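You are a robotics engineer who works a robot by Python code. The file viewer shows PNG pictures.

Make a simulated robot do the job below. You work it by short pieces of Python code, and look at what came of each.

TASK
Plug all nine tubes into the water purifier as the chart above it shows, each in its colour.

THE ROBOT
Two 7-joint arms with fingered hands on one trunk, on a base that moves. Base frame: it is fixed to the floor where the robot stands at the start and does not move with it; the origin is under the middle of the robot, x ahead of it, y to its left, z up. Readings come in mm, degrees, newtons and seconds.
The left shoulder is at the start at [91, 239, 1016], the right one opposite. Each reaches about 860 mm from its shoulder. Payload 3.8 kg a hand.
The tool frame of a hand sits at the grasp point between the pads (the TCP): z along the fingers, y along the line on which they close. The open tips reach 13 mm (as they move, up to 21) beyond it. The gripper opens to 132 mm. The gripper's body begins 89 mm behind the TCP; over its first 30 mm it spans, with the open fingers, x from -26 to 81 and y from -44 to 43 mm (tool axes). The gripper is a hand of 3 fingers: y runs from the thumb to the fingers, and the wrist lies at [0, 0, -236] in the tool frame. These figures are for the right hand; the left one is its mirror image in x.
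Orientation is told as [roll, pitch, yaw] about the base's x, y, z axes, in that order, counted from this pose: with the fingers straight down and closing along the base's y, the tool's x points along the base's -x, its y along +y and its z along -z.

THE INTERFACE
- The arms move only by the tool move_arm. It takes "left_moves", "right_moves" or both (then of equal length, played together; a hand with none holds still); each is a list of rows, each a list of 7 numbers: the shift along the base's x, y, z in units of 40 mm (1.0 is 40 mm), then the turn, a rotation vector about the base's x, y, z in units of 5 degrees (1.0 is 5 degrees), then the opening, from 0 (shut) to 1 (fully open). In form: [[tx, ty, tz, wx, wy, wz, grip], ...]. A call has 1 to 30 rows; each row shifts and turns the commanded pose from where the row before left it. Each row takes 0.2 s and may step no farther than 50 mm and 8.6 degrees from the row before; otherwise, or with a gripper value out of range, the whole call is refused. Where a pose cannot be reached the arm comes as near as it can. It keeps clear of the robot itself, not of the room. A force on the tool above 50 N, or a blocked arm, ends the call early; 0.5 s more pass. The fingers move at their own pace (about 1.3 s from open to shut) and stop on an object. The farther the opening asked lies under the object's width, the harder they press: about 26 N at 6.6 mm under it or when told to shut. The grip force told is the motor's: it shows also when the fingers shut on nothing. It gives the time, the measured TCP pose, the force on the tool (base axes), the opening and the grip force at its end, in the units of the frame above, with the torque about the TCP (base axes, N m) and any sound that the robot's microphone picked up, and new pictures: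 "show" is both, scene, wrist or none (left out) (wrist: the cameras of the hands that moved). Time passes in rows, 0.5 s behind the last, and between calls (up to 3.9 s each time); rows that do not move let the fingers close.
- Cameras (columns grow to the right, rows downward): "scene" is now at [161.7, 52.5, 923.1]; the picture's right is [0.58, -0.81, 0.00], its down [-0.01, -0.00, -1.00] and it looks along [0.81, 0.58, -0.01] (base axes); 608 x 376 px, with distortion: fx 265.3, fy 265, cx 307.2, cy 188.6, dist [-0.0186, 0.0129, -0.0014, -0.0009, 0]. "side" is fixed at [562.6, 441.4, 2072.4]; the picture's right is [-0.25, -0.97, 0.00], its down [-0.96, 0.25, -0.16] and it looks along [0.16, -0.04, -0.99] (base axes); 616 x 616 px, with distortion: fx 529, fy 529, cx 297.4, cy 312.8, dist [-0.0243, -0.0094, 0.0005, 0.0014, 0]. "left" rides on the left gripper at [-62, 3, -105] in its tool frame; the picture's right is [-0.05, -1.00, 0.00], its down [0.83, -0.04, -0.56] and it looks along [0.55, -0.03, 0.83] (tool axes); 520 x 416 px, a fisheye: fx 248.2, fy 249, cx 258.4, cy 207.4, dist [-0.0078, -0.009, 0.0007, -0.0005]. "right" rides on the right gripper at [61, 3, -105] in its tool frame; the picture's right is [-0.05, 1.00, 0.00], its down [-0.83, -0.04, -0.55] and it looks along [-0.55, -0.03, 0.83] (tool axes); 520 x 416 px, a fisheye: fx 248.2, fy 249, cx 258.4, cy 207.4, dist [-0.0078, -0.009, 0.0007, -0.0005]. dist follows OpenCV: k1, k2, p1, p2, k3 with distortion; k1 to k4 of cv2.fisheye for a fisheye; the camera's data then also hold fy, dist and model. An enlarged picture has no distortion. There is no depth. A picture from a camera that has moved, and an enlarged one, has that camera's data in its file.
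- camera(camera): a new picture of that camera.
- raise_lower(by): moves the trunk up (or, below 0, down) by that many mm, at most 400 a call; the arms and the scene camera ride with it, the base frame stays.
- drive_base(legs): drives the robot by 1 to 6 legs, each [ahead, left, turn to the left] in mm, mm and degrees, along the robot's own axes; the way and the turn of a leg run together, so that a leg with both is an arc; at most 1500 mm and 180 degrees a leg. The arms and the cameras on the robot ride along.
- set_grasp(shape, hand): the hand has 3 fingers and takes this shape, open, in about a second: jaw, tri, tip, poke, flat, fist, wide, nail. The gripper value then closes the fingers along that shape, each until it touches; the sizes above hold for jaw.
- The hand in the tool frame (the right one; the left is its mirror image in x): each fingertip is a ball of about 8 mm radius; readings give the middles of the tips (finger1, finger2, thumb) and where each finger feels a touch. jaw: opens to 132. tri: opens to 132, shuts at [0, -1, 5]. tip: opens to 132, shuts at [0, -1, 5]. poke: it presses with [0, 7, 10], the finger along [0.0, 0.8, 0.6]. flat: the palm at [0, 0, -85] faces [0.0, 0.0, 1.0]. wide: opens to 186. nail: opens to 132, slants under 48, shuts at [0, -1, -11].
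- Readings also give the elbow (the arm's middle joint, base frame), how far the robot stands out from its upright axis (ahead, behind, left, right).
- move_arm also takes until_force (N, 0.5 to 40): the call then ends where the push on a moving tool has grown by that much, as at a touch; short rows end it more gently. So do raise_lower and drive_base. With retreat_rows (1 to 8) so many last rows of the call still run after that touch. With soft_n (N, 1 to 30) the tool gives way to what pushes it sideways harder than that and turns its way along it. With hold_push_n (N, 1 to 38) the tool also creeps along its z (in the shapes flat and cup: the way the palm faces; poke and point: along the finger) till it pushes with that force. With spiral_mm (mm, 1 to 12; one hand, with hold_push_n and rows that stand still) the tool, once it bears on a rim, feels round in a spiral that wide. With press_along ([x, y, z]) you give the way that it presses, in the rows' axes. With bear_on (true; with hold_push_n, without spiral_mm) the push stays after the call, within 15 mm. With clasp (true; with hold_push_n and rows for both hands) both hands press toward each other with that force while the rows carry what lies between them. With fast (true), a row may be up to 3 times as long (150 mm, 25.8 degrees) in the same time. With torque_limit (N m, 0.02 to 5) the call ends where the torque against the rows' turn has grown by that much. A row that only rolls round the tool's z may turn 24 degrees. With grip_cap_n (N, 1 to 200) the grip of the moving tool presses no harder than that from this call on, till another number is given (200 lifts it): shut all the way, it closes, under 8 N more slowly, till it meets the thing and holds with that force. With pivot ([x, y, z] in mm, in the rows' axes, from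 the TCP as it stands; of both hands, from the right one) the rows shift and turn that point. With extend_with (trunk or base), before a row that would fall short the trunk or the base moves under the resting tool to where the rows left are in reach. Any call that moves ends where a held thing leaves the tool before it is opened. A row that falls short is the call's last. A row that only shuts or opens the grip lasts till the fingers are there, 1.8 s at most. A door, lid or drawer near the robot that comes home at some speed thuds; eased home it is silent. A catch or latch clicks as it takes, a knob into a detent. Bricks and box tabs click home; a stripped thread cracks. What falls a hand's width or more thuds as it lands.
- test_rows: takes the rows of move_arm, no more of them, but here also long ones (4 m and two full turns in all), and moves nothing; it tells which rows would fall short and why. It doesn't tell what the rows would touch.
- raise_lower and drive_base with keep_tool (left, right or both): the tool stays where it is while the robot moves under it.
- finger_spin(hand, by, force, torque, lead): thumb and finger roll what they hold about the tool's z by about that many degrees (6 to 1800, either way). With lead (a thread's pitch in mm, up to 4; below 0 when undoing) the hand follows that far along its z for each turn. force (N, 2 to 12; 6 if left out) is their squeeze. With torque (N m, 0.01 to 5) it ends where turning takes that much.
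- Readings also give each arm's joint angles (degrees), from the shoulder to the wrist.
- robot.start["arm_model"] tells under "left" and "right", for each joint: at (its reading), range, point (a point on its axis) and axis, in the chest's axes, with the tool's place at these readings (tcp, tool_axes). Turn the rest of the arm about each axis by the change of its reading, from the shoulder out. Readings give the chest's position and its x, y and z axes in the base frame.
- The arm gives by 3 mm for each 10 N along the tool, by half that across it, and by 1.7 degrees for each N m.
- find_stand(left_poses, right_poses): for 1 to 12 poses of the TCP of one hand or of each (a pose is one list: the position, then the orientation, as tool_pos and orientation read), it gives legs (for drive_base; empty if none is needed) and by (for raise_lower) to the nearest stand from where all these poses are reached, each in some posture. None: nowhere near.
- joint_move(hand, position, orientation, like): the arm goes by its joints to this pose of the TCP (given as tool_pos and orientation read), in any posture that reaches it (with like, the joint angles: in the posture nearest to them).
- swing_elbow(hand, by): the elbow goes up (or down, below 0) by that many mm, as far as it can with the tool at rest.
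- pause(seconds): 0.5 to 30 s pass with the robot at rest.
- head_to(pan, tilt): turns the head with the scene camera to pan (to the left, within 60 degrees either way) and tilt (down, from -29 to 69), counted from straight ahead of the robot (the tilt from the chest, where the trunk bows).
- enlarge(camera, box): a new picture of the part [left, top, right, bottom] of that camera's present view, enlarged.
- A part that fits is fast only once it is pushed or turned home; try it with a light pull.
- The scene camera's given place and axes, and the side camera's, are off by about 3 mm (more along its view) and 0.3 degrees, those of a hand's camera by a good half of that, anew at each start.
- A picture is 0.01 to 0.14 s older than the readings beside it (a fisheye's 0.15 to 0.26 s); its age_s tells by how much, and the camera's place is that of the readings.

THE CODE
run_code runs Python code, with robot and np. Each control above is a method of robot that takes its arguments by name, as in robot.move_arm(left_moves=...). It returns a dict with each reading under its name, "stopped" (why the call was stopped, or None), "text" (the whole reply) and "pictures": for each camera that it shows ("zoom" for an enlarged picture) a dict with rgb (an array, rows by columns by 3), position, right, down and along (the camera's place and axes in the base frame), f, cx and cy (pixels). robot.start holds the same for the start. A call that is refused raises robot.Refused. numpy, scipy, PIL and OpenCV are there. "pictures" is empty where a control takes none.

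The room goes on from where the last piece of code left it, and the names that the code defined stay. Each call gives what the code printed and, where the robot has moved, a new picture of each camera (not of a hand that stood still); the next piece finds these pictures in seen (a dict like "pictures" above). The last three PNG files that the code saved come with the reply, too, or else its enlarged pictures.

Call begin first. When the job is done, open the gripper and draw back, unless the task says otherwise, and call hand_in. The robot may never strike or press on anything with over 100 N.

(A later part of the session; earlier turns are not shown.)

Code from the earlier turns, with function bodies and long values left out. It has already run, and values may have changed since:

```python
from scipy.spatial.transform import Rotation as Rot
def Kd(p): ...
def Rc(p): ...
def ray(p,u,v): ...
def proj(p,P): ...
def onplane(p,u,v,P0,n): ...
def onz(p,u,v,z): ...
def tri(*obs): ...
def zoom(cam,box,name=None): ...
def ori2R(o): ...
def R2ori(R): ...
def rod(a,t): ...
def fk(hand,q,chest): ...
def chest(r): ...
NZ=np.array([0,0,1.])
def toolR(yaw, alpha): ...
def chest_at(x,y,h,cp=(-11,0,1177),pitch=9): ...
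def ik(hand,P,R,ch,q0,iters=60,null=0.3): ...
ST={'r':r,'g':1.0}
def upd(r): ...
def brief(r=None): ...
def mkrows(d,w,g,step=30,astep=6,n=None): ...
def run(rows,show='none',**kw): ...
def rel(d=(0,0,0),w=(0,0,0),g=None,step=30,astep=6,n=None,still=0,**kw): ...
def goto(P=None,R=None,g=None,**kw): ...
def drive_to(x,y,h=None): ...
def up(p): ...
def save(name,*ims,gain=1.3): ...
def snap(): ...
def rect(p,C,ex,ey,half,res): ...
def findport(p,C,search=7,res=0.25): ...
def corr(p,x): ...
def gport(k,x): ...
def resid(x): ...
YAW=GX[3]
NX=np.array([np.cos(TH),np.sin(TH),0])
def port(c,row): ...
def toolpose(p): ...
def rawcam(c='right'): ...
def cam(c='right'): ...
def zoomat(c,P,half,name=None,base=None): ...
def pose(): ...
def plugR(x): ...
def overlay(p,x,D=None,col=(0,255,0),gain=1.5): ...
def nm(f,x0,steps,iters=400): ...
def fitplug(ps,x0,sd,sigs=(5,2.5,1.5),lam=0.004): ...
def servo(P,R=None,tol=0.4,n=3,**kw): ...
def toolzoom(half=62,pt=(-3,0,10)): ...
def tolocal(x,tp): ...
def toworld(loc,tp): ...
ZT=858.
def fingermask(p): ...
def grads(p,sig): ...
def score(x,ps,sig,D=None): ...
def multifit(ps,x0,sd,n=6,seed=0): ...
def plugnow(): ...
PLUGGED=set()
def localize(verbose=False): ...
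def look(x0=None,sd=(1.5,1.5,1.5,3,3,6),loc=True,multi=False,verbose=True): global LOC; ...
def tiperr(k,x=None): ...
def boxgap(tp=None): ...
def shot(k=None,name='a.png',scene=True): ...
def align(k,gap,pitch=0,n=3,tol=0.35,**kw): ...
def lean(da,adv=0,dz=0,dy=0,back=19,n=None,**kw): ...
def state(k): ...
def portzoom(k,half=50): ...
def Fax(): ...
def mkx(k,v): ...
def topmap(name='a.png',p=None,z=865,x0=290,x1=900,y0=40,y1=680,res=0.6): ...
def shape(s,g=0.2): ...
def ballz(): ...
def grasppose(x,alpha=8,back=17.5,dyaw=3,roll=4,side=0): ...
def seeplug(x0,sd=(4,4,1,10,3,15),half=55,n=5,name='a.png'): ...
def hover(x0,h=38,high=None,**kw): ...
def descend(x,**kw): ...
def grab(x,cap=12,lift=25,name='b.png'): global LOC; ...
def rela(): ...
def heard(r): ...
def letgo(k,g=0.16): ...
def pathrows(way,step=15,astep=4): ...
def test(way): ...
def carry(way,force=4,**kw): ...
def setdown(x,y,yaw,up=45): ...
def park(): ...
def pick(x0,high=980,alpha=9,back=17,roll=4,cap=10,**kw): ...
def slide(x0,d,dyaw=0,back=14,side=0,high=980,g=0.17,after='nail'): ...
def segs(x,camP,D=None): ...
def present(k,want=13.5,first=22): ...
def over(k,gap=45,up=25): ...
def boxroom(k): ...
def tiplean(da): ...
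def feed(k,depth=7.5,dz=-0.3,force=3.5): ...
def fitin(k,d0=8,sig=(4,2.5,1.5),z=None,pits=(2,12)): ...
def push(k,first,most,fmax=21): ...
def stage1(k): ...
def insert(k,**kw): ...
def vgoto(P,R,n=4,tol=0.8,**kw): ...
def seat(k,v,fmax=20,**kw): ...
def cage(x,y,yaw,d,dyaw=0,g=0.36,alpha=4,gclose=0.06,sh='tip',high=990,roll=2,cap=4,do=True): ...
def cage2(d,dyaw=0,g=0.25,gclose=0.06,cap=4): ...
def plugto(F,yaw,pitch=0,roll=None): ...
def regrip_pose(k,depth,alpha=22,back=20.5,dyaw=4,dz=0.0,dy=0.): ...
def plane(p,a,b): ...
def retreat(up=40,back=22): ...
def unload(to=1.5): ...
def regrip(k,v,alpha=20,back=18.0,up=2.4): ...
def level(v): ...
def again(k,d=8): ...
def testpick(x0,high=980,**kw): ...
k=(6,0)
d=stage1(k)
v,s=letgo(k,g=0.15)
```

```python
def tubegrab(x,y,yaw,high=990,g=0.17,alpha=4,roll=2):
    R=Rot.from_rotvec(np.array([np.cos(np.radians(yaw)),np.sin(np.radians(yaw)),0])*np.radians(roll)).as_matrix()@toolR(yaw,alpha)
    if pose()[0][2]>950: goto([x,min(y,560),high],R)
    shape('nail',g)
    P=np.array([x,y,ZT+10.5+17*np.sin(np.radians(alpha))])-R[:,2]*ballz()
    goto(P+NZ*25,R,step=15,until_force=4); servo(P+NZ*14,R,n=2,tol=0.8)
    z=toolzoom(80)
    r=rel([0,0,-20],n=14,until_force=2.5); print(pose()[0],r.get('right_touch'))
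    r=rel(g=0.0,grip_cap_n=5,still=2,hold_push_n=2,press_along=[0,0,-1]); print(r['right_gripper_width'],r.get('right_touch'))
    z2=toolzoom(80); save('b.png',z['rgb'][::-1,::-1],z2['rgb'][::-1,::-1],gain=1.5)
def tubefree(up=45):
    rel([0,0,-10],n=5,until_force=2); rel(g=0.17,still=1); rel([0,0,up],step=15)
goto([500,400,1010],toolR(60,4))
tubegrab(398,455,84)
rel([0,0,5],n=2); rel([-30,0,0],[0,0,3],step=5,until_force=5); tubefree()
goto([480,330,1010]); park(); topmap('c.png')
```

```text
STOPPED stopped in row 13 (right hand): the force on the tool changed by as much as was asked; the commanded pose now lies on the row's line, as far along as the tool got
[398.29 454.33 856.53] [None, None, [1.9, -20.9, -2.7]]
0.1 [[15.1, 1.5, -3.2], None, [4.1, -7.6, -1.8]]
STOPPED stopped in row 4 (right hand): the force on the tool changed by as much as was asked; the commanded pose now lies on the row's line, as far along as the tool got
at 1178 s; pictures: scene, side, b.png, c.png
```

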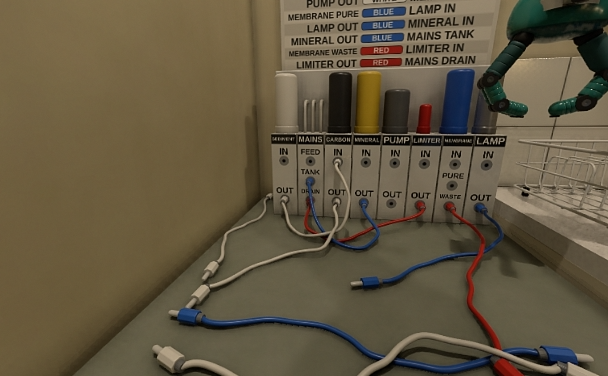

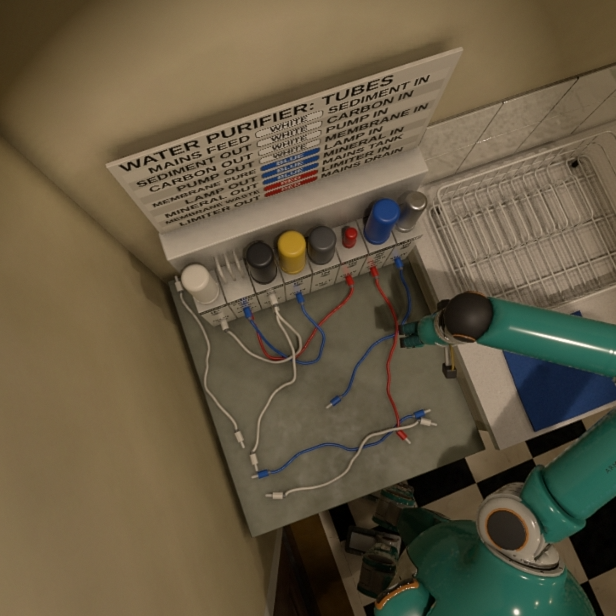

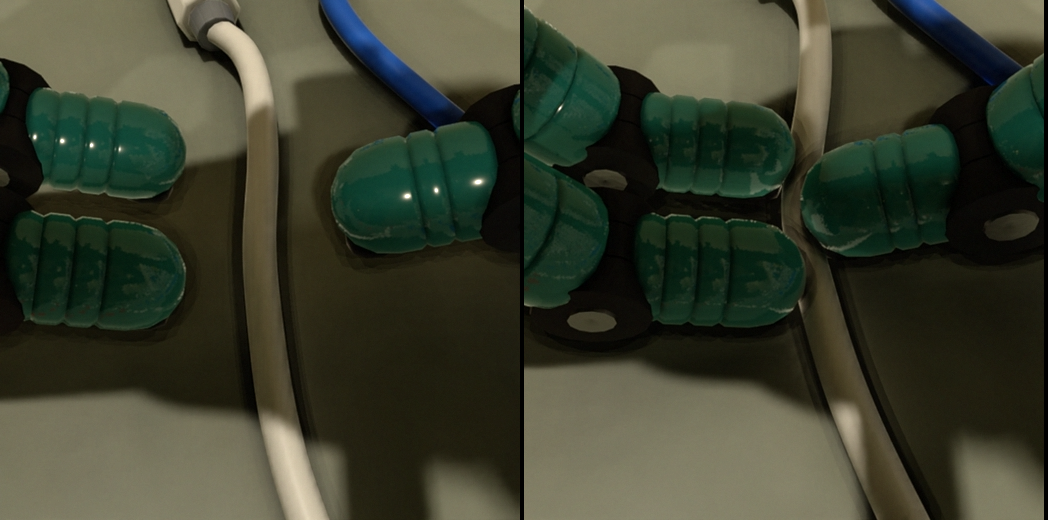

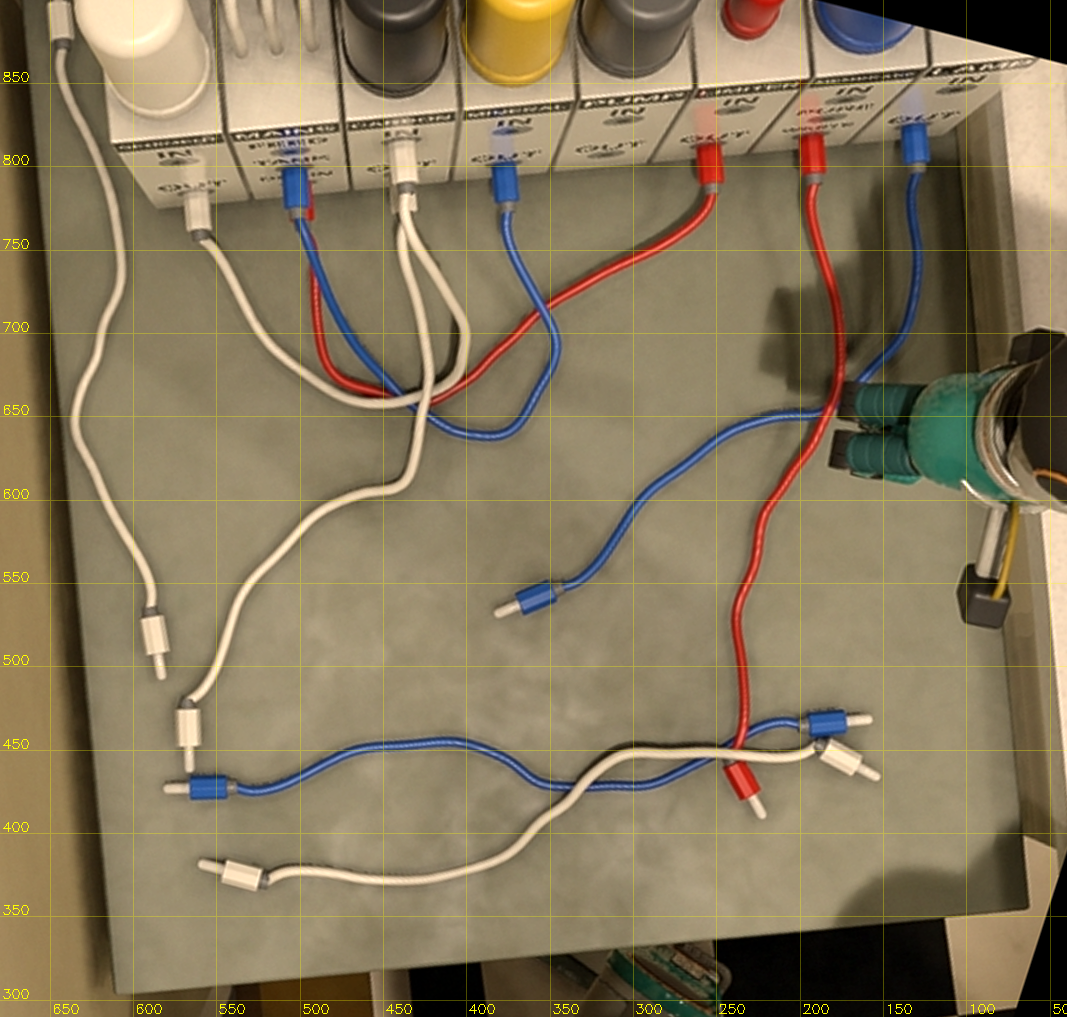

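```python
goto([500,440,1010],toolR(50,5)); rel(g=0.19)
xp=pick([380,545,865,74,0,0],high=970,alpha=11,back=18,roll=4); brief()
```

```text
seen [379.53 543.85 865.35  75.2    0.23  -6.12] [np.float64(0.64), np.float64(0.64), np.float64(0.63), np.float64(0.57), np.float64(0.53)]
seen [378.8  544.29 866.05  75.17  -0.18  -5.58] [np.float64(0.61), np.float64(0.6)]
STOPPED stopped in row 6 (right hand): the force on the tool changed by as much as was asked; the commanded pose now lies on the row's line, as far along as the tool got
down: off [0.47 0.33 0.77] [[15.7, 14.6, -3.5], None, None]
w 8.5 gf 9.8 [[12.0, 10.6, -13.0], [-11.4, 11.0, -10.6], [-0.1, -15.1, -13.2]] [[13.1, 5.6, -9.0], [-10.8, 5.6, -7.4], [0.6, -7.7, -11.8]]
plug [379.35 544.71 865.58  73.88  -0.23 -12.31] score 0.51 loc [-16.8   -1.8   -3.54] rel alpha 11.1 rel yaw -4.5
w 8.2 [[11.5, 4.3, -10.6], [-11.0, 5.5, -8.5], [-0.1, -7.8, -10.8]] None
plug [379.92 540.98 887.51  73.32   0.43 -12.84] score 0.47 loc [-16.28  -2.11  -3.5 ] rel alpha 10.3 rel yaw -5.1
t 1191.5 pos [374.6, 529.1, 882.9] ori [4.2, -11.2, 77.8] F [0.8, -0.7, -0.4] w 8.2 gf 10.0 q [ 66.  55. -60. 122.  68. -84. -30.] elb [ 582.  262. 1100.] stop None
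   > right_touch: [[11.5, 4.3, -10.6], [-11.0, 5.5, -8.5], [-0.1, -7.8, -10.8]]
at 1191 s; pictures: scene, right, side, a.png, b.png
```

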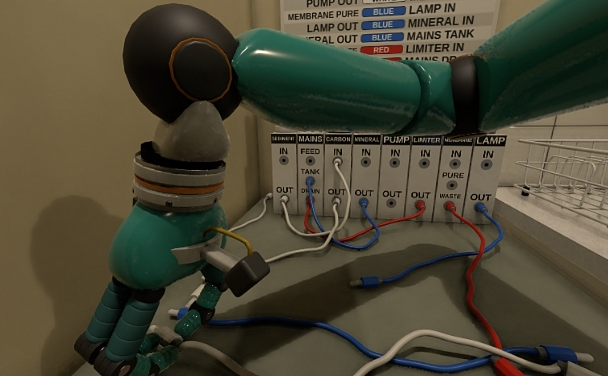

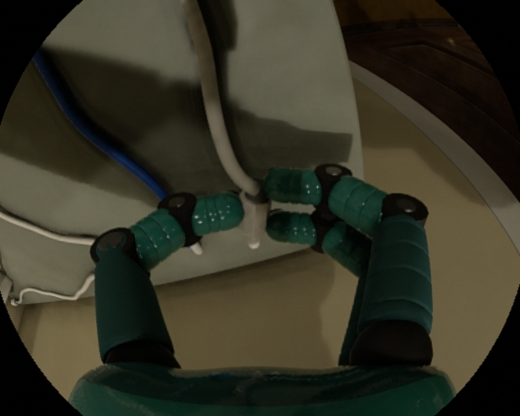

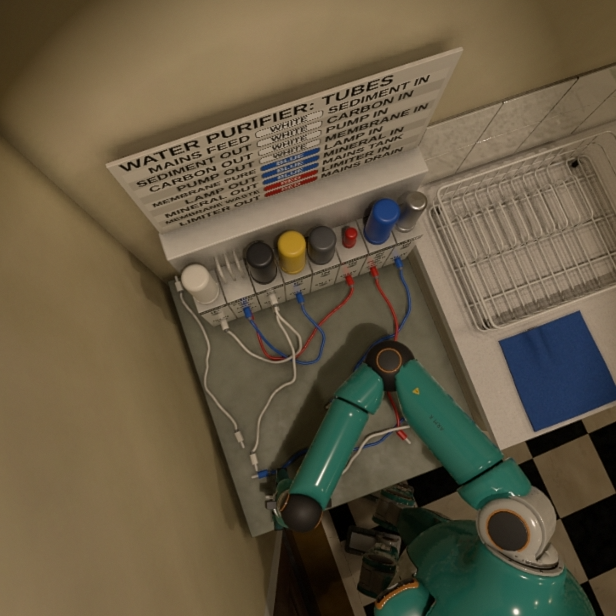

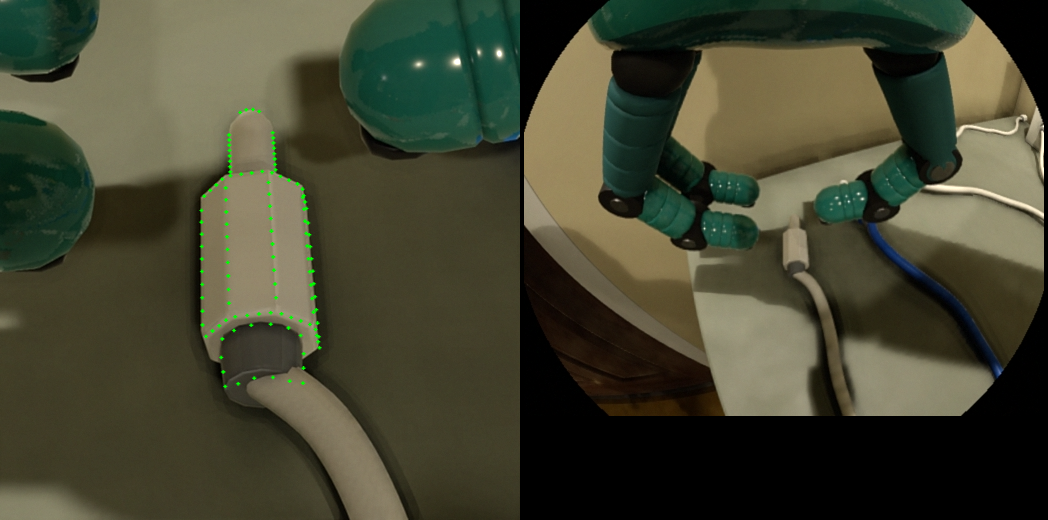

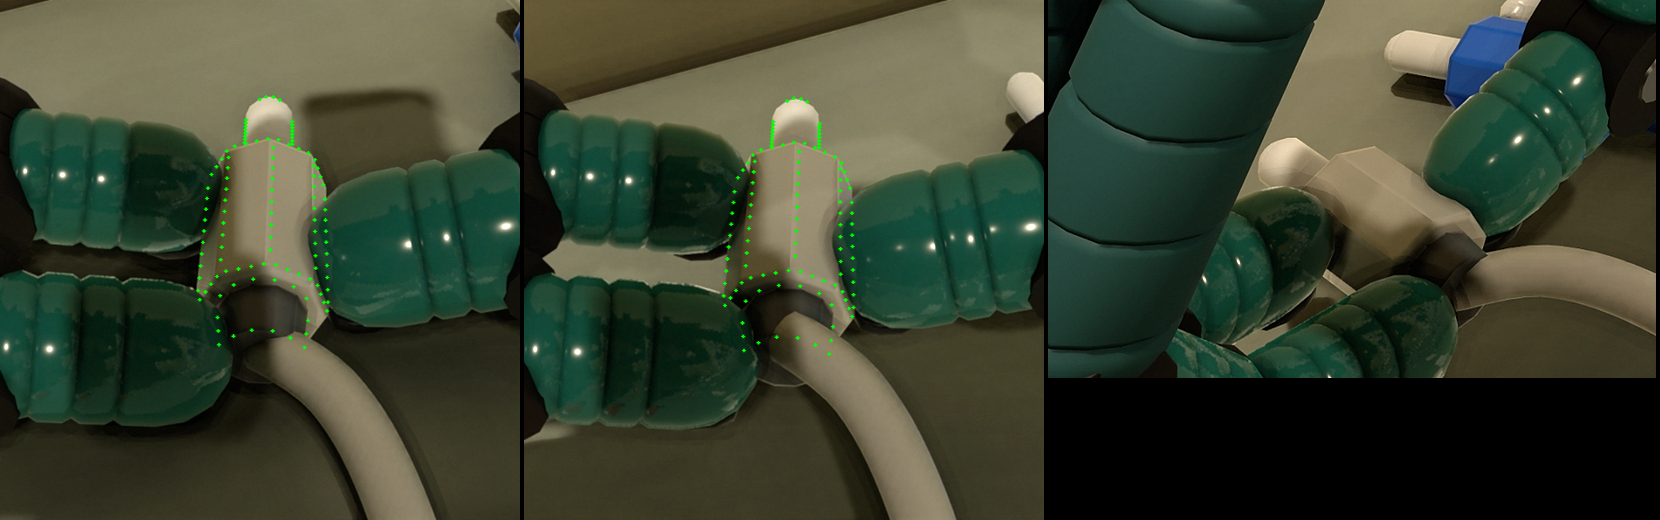

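```python
k=(4,0)
carry([[400,530,940,70],[480,510,1010,55],[570,470,1050,35],[660,380,1030,15],[725,322,975,YAW]],step=12)
save('b.png',zoomat('side',[520,300,865],150)['rgb'],gain=1.3)
carry([over(k,gap=45,up=25)],step=10)
present(k,want=13.5)
```

```text
carried to [724.59 327.08 976.57   5.35  -0.03 -17.9 ] w 7.5 q [ 50. 104. -47. 107.  91. -76. -18.] None
carried to [756.49 311.52 923.25   5.78  -0.04 -17.86] w 7.5 q [ 44. 101. -50. 101.  89. -68. -23.] None
tip [-22.26   1.65   0.35] yaw,pitch [5.64 4.  ] box 29.9 F [0.6, 0.2, -1.0]
tip [-3.75  0.02 -0.38] yaw,pitch [5.6  4.44] box 11.1 F [0.4, 0.5, -0.4]
rel 9.1 [-15.99  -1.7   -3.5 ] 7.4 score 0.58
at 1221 s; pictures: scene, right, side, b.png, a.png
```

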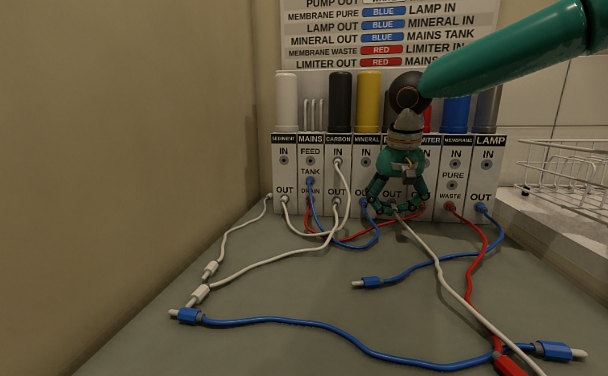

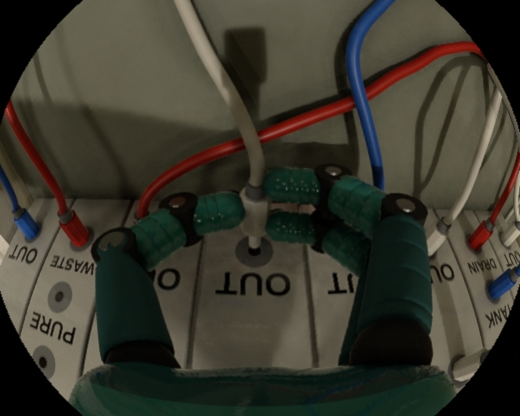

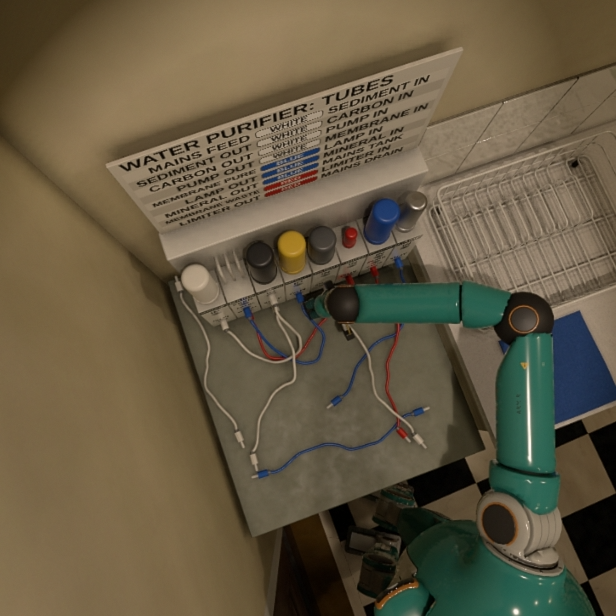

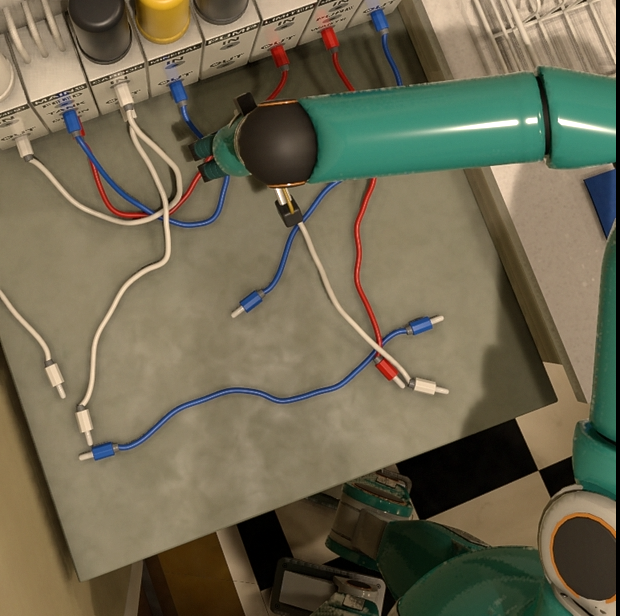

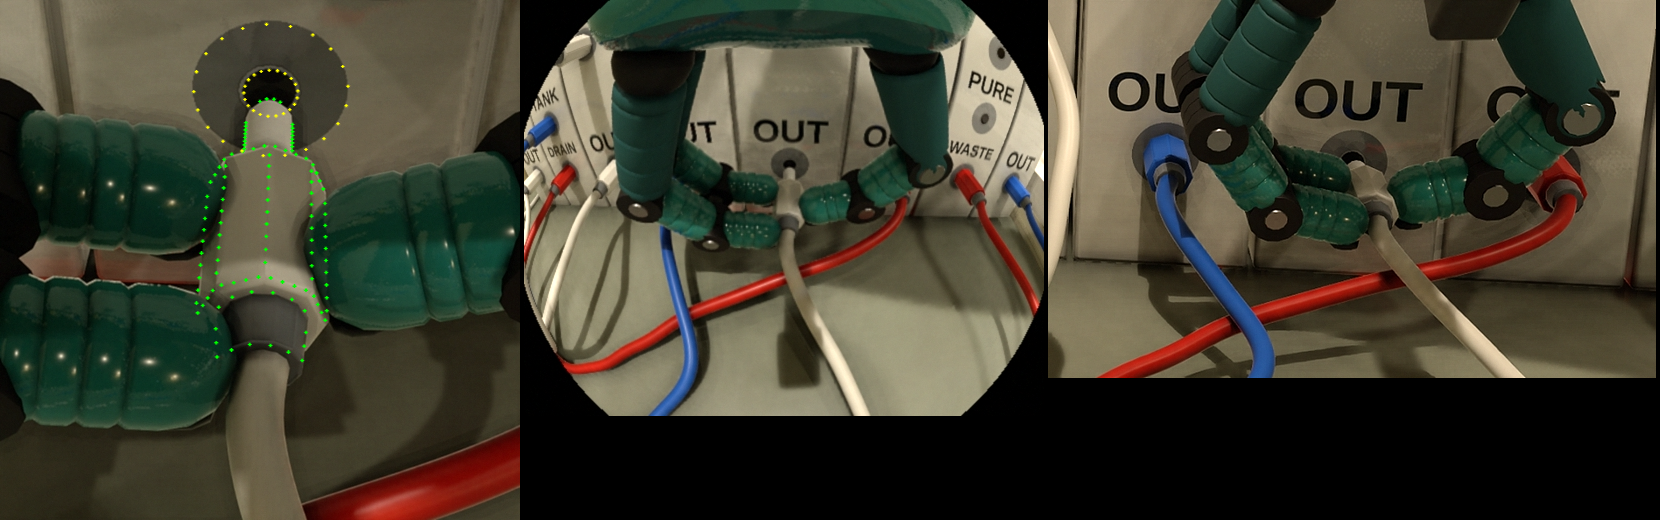

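```python
d=stage1(k); print(d)
if d>=5:
    v,s=letgo(k,g=0.15); shot(k,'a.png')
    if v[0]>4 and s>0.42: ok=seat(k,v); print(ok)
else: shot(k)
```

```text
tip [6.07 0.2  0.71] yaw,pitch [6.79 5.91] box 0.6 rel a 7.7 loc [-15.37  -1.39  -3.69] F [-2.18  0.06 -0.58] w 7.3 gf 10.1 []
tip [7.23 0.03 1.05] yaw,pitch [7.35 4.69] box 0.6 rel a 9.9 loc [-14.61  -1.22  -3.47] F [-4.09  0.59 -0.84] w 7.2 gf 10.1 []
7.226573276803727
free in port: depth,yaw,pitch,roll,dy,dz [  6.86   6.43   4.99 -22.18  -0.06   0.57] 0.64
regrip err [ 0.22 -0.21  0.26]
w 8.7 [[9.2, 6.0, -12.8], [-10.0, 7.6, -10.7], [-0.9, -7.1, -12.4]]
gripped [ 7.5   2.57  3.18 22.65 -0.1   0.02] 0.53
level [ 0.12 -1.23  1.12] [-0.65  1.14  0.01]
5 [-3.07  1.    0.08]
halfway [11.37  4.52  2.36 21.24  0.14  0.19] 0.53
level [ 0.04 -0.37  0.67] [-2.8   1.57 -0.32]
6.0 [-9.03 -0.26 -0.18] []
7.5 [-9.77  0.96  0.41] []
9.0 [-11.49  -0.48   0.22] []
10.5 [-9.88 -0.34 -0.4 ] ['heard: snap']
home [-9.99 -0.08 -0.02] []
pull [-0.61  0.34 -1.36] []
pull [ 2.43  0.38 -1.32] []
pull [ 4.87  0.71 -1.78] []
final [16.82  4.61 -0.91 18.89  0.22  0.28] 0.63
True
at 1244 s; pictures: scene, right, side, a.png, b.png
```

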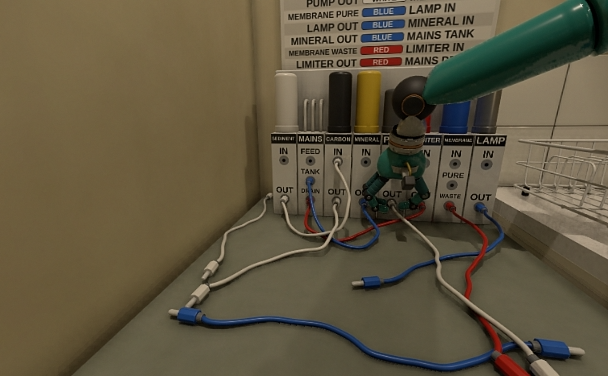

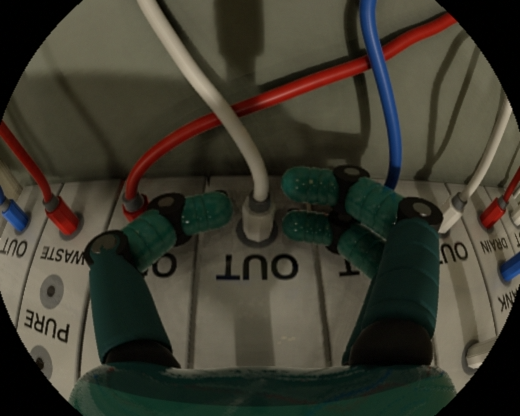

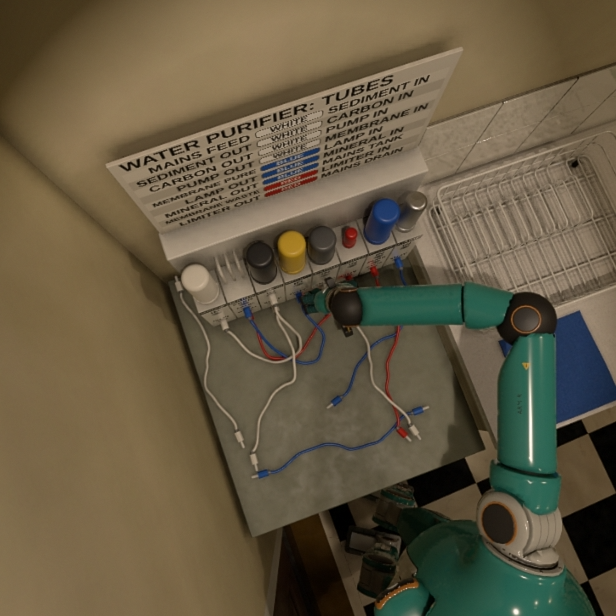

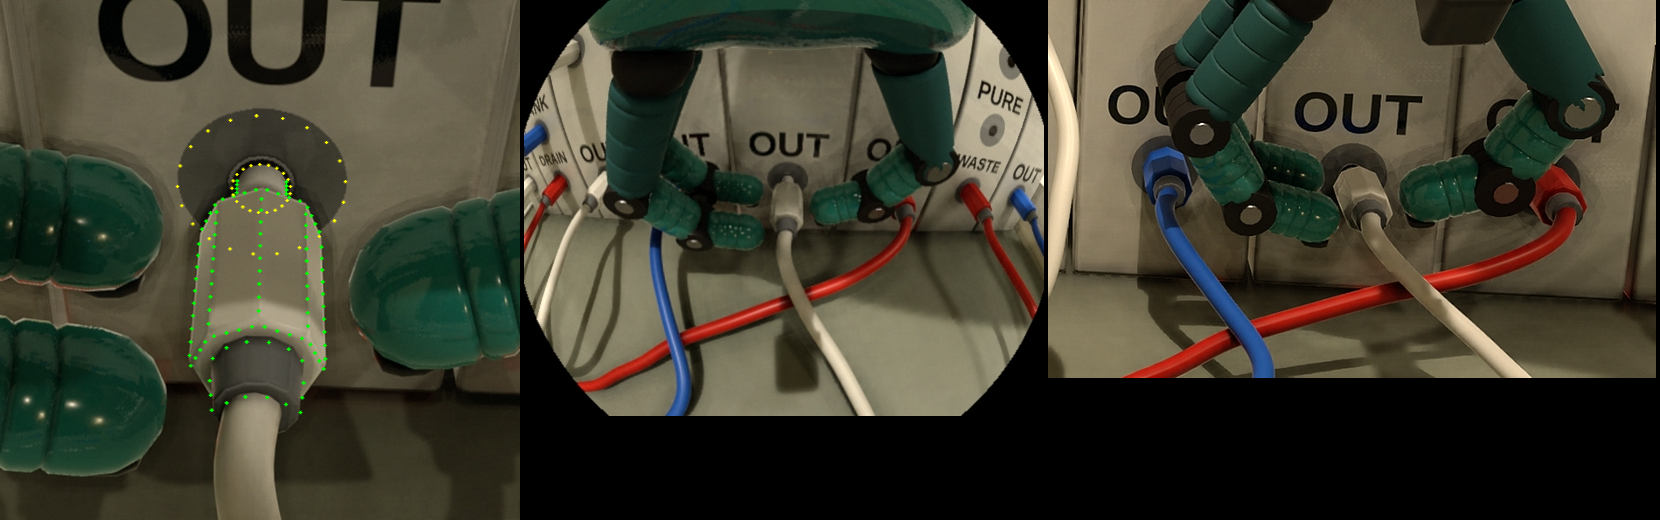

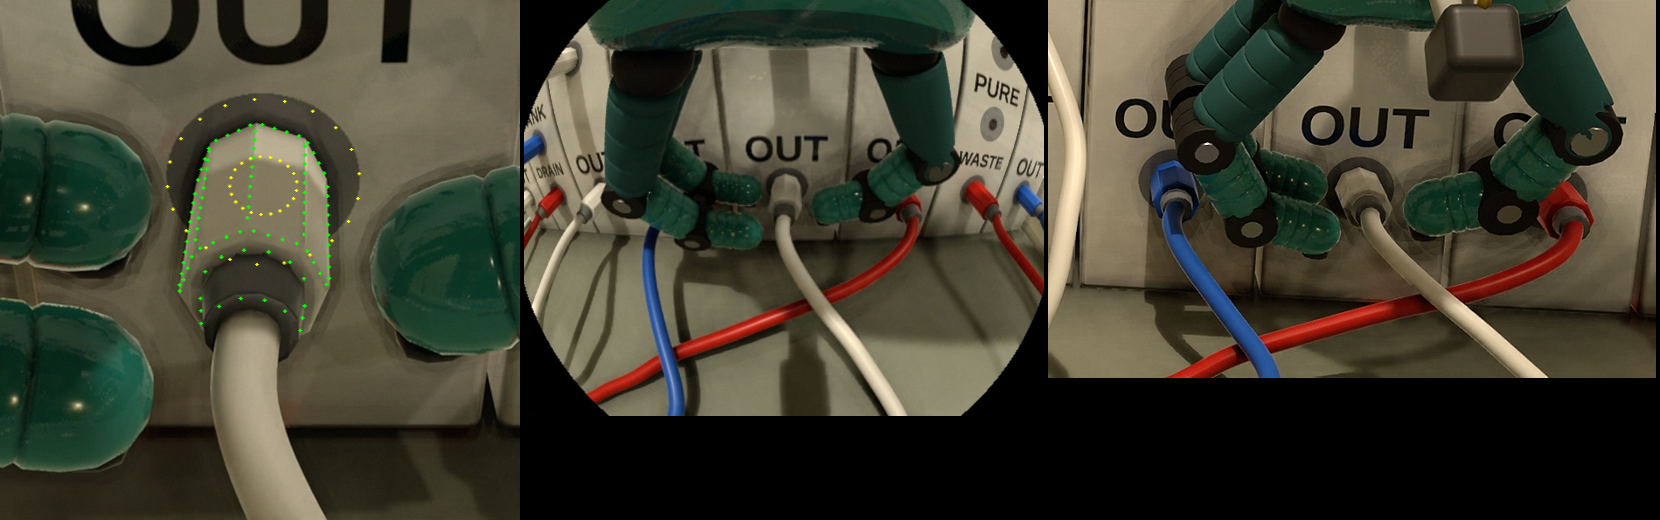

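```python
retreat(); park(); topmap('c.png'); print(PLUGGED)
```

```text
{(6, 0), (4, 0), (0, 0), (1, 1), (7, 0), (2, 0), (3, 0), (5, 0), (2, 2), (1, 0)}
at 1249 s; pictures: scene, right, side, c.png
```

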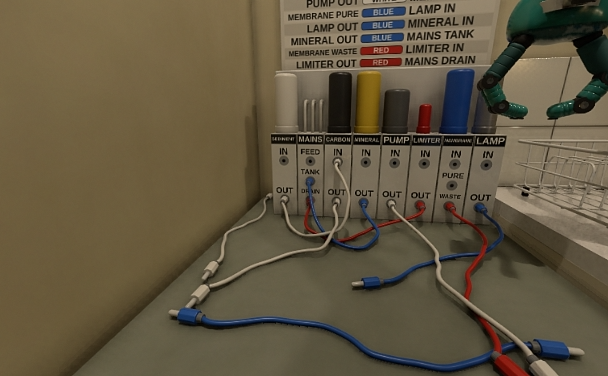

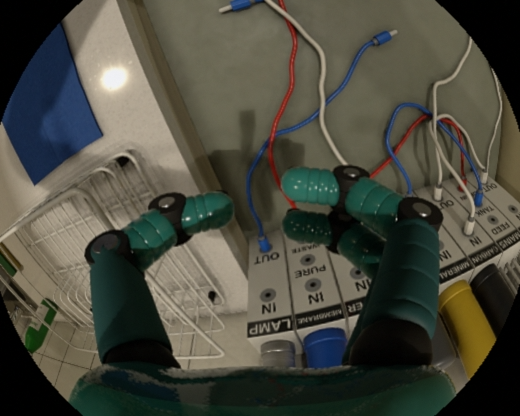

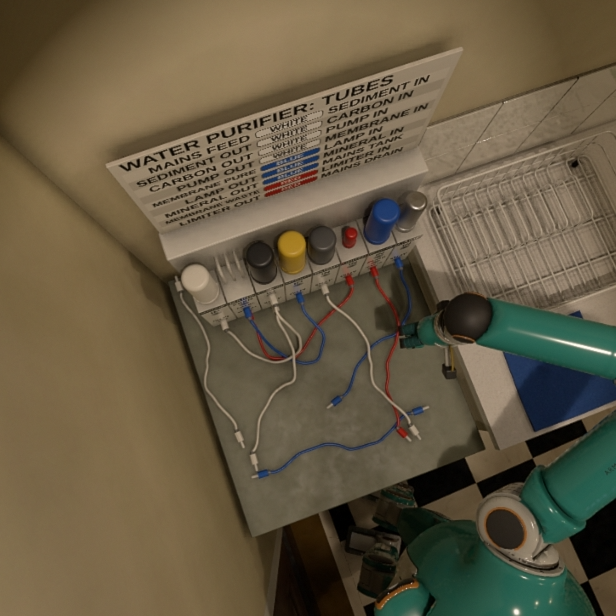

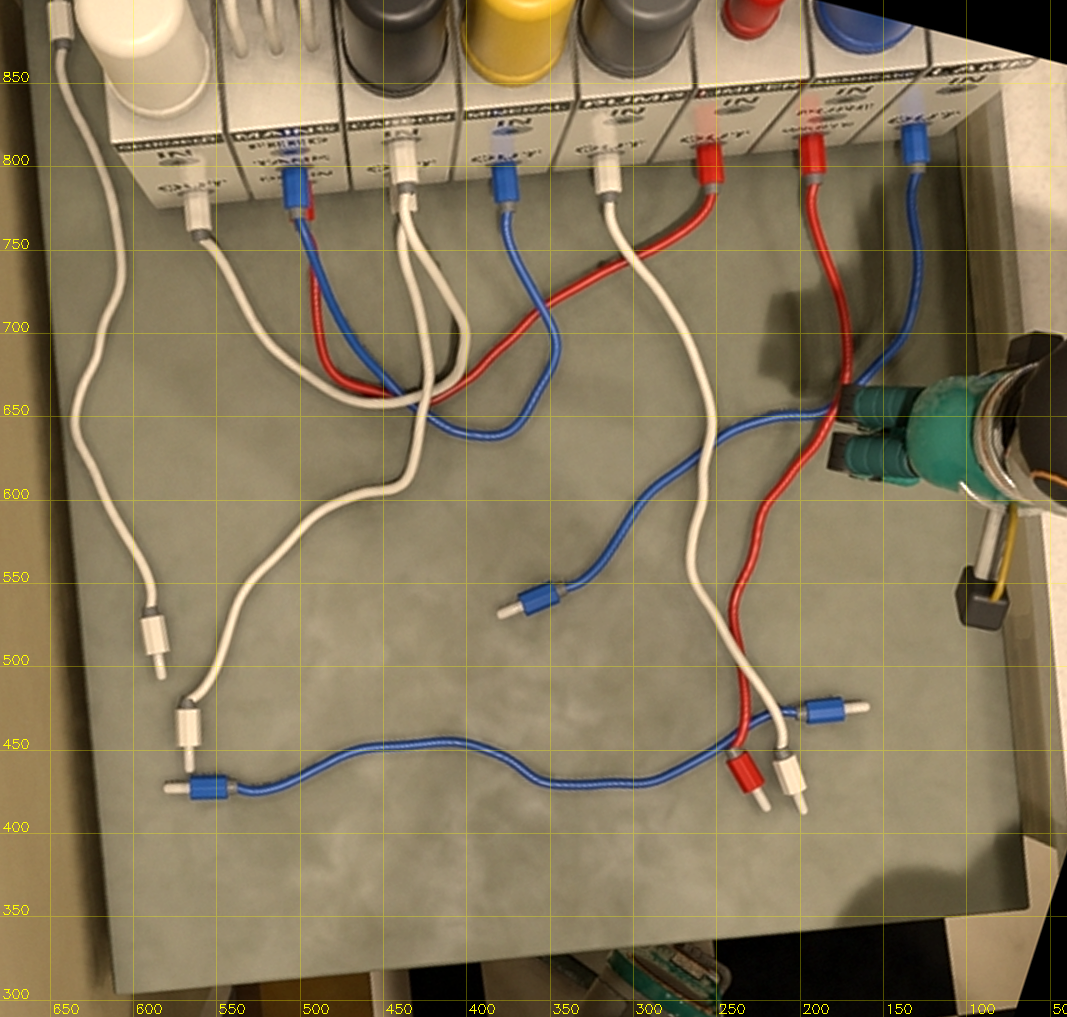

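```python
goto([560,330,1010],toolR(60,5)); rel(g=0.19)
xp=pick([540,367,865,115,0,0],high=970,alpha=11,back=18,roll=4); brief()
```

```text
seen [538.57 368.32 865.63 112.73   1.03 -15.37] [np.float64(0.65), np.float64(0.65), np.float64(0.65), np.float64(0.65), np.float64(0.57)]
seen [538.6  365.83 865.37 112.87  -0.23 -19.27] [np.float64(0.65), np.float64(0.64)]
STOPPED stopped in row 7 (right hand): the force on the tool changed by as much as was asked; the commanded pose now lies on the row's line, as far along as the tool got
down: off [-1.33  0.51  0.17] [None, None, [4.7, -19.6, -3.4]]
w 9.1 gf 10.6 [[11.4, 10.7, -12.2], [-11.9, 10.8, -11.0], [-0.3, -14.2, -12.5]] [[14.3, 5.8, -8.0], [-11.2, 5.6, -9.6], [-0.4, -8.9, -9.8]]
plug [538.25 365.37 865.55 111.48   0.13 -26.09] score 0.56 loc [-15.8   -1.27  -3.83] rel alpha 10.7 rel yaw -4.4
w 8.4 [[11.2, 4.5, -11.3], [-11.3, 6.5, -9.0], [0.7, -7.9, -10.6]] None
plug [537.37 365.58 888.7  111.9    0.8  -25.87] score 0.53 loc [-15.6   -1.31  -3.84] rel alpha 10.2 rel yaw -3.9
t 1264.6 pos [543.1, 352.4, 882.2] ori [4.1, -11.2, 115.1] F [0.1, 0.1, -0.3] w 8.4 gf 10.4 q [  49.  100.  -60.  124.   96.  -56. -110.] elb [ 595.   50. 1233.] stop None
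   > right_touch: [[11.2, 4.5, -11.3], [-11.3, 6.5, -9.0], [0.7, -7.9, -10.6]]
at 1265 s; pictures: scene, right, side, a.png, b.png
```

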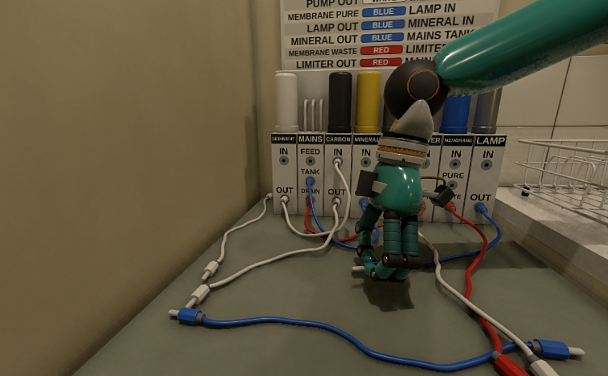

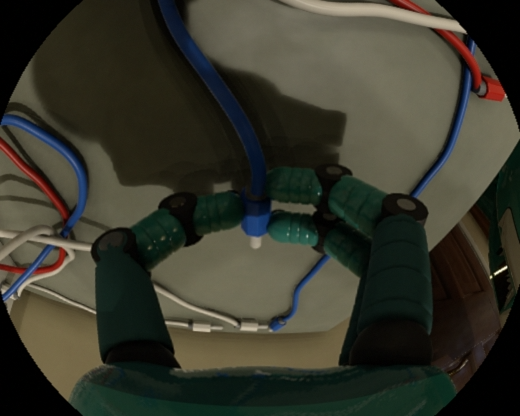

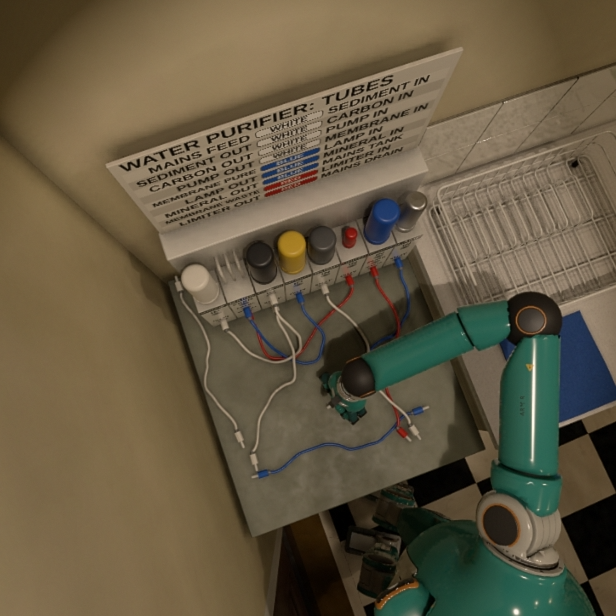

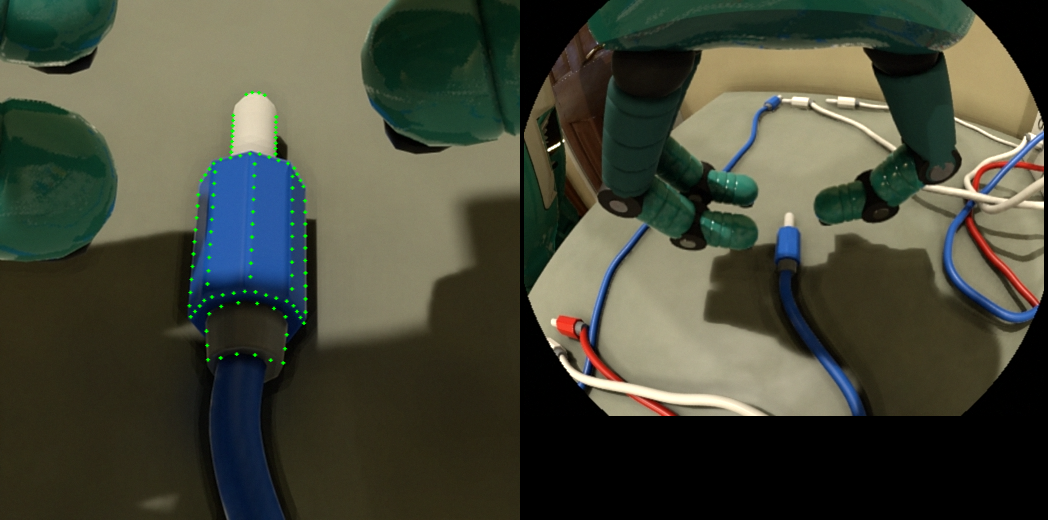

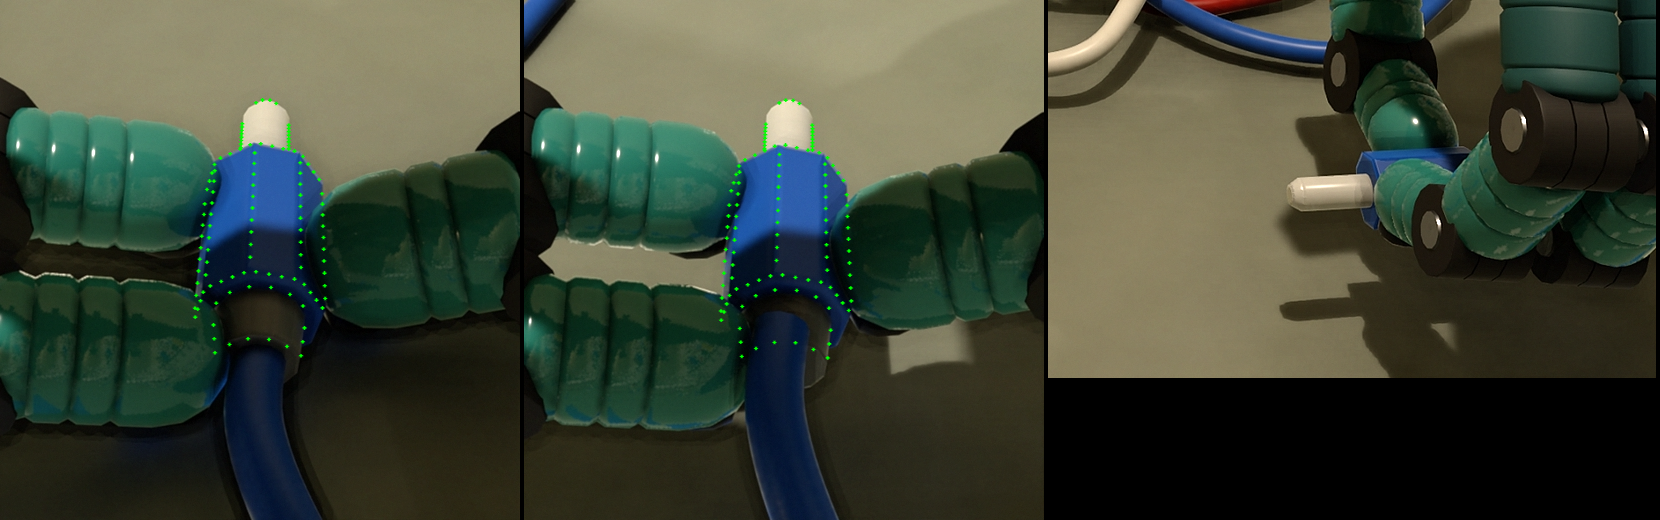

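```python
k=(3,2)
carry([[570,368,935,90],[635,372,990,50],[700,372,1012,18],over(k,gap=45,up=20)],step=12)
present(k,want=10)
```

```text
carried to [ 752.45  372.79 1007.56    5.6    -0.11  -30.41] w 7.4 q [ 65.  95. -54.  95.  90. -85. -21.] None
tip [-20.9    0.99  -0.55] yaw,pitch [5.15 0.47] box 22.2 F [0.2, 0.3, 0.0]
tip [-2.23  0.26  0.33] yaw,pitch [5.81 0.69] box 3.6 F [-0.2, 0.6, -0.7]
tip [-3.53 -0.78  0.03] yaw,pitch [5.88 1.18] box 5.7 F [0.2, 0.5, 0.1]
tip [-3.31 -0.56  0.01] yaw,pitch [6.26 2.59] box 5.5 F [0.4, -0.1, 0.3]
rel 7.5 [-16.63  -1.76  -1.17] 7.4 score 0.58
at 1279 s; pictures: scene, right, side, a.png
```

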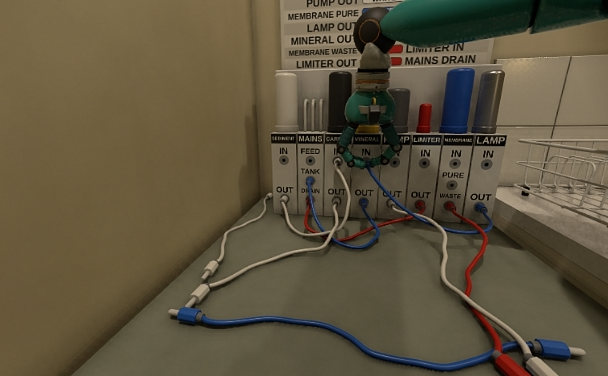

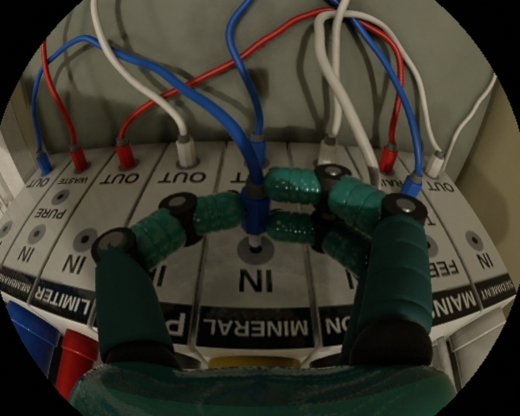

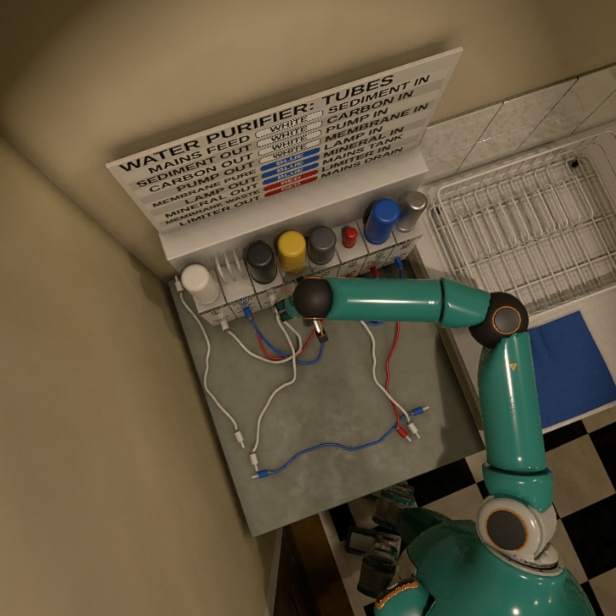

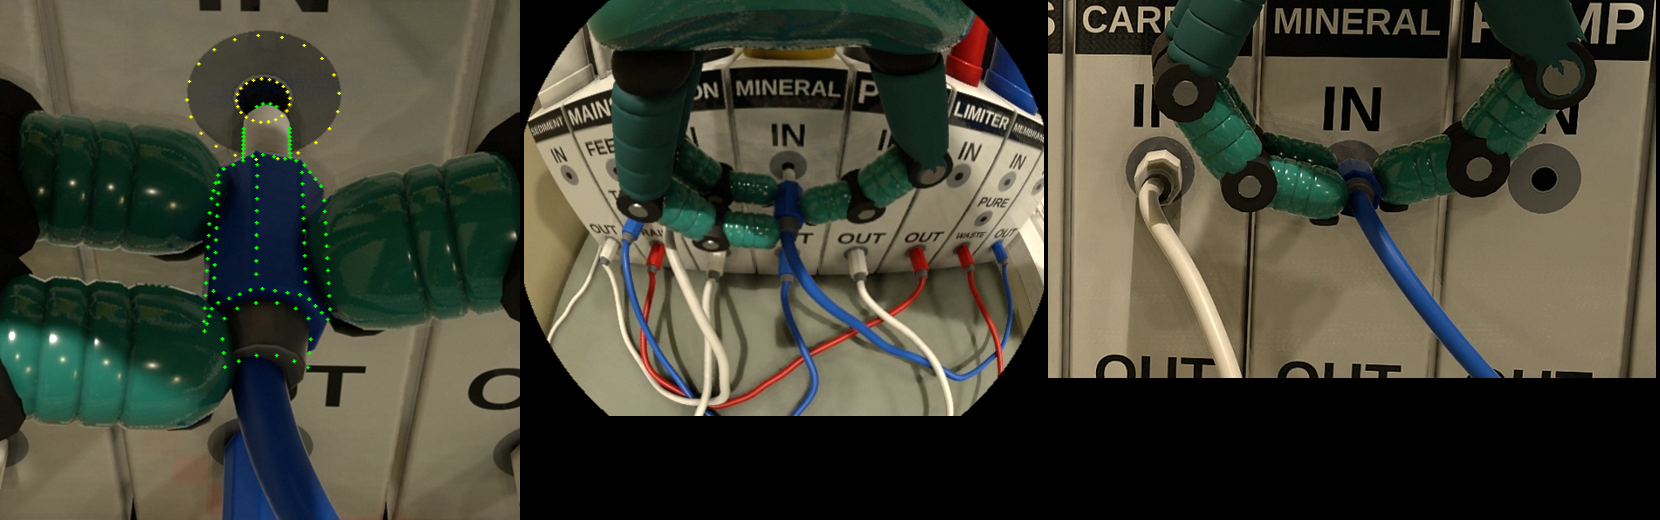

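```python
def deep(k,goal=10.5):
    r=feed(k,depth=10,force=4)
    for i in range(2):
        d=tiperr(k)[0]; f=Fax()[0]
        if d>=goal or d<4 or f<-5 or boxroom(k)<1.5: break
        adv=min(3.5,goal+1-d,boxroom(k)-0.5)
        rel(NX*adv+NZ*float(np.clip((ST['x'][4]-3)*0.3,0,1.2)),n=4,still=2,until_force=5); state(k)
    shot(k); print(ST['r'].get('right_touch')); return tiperr(k)[0]
d=deep(k)
```

```text
tip [ 8.38  0.18 -1.18] yaw,pitch [4.68 2.07] box -6.2 rel a 8.0 loc [-16.5   -2.15  -0.97] F [-2.58 -1.15 -0.25] w 6.8 gf 10.1 []
tip [12.62 -0.63 -3.04] yaw,pitch [4.33 0.02] box -9.7 rel a 10.0 loc [-17.04  -2.6    0.46] F [-3.52 -1.64 -0.79] w 6.9 gf 9.5 []
[[10.9, 5.5, -10.6], [-10.6, 5.4, -7.0], [-0.5, -8.1, -9.1]]
at 1283 s; pictures: scene, right, side, a.png
```

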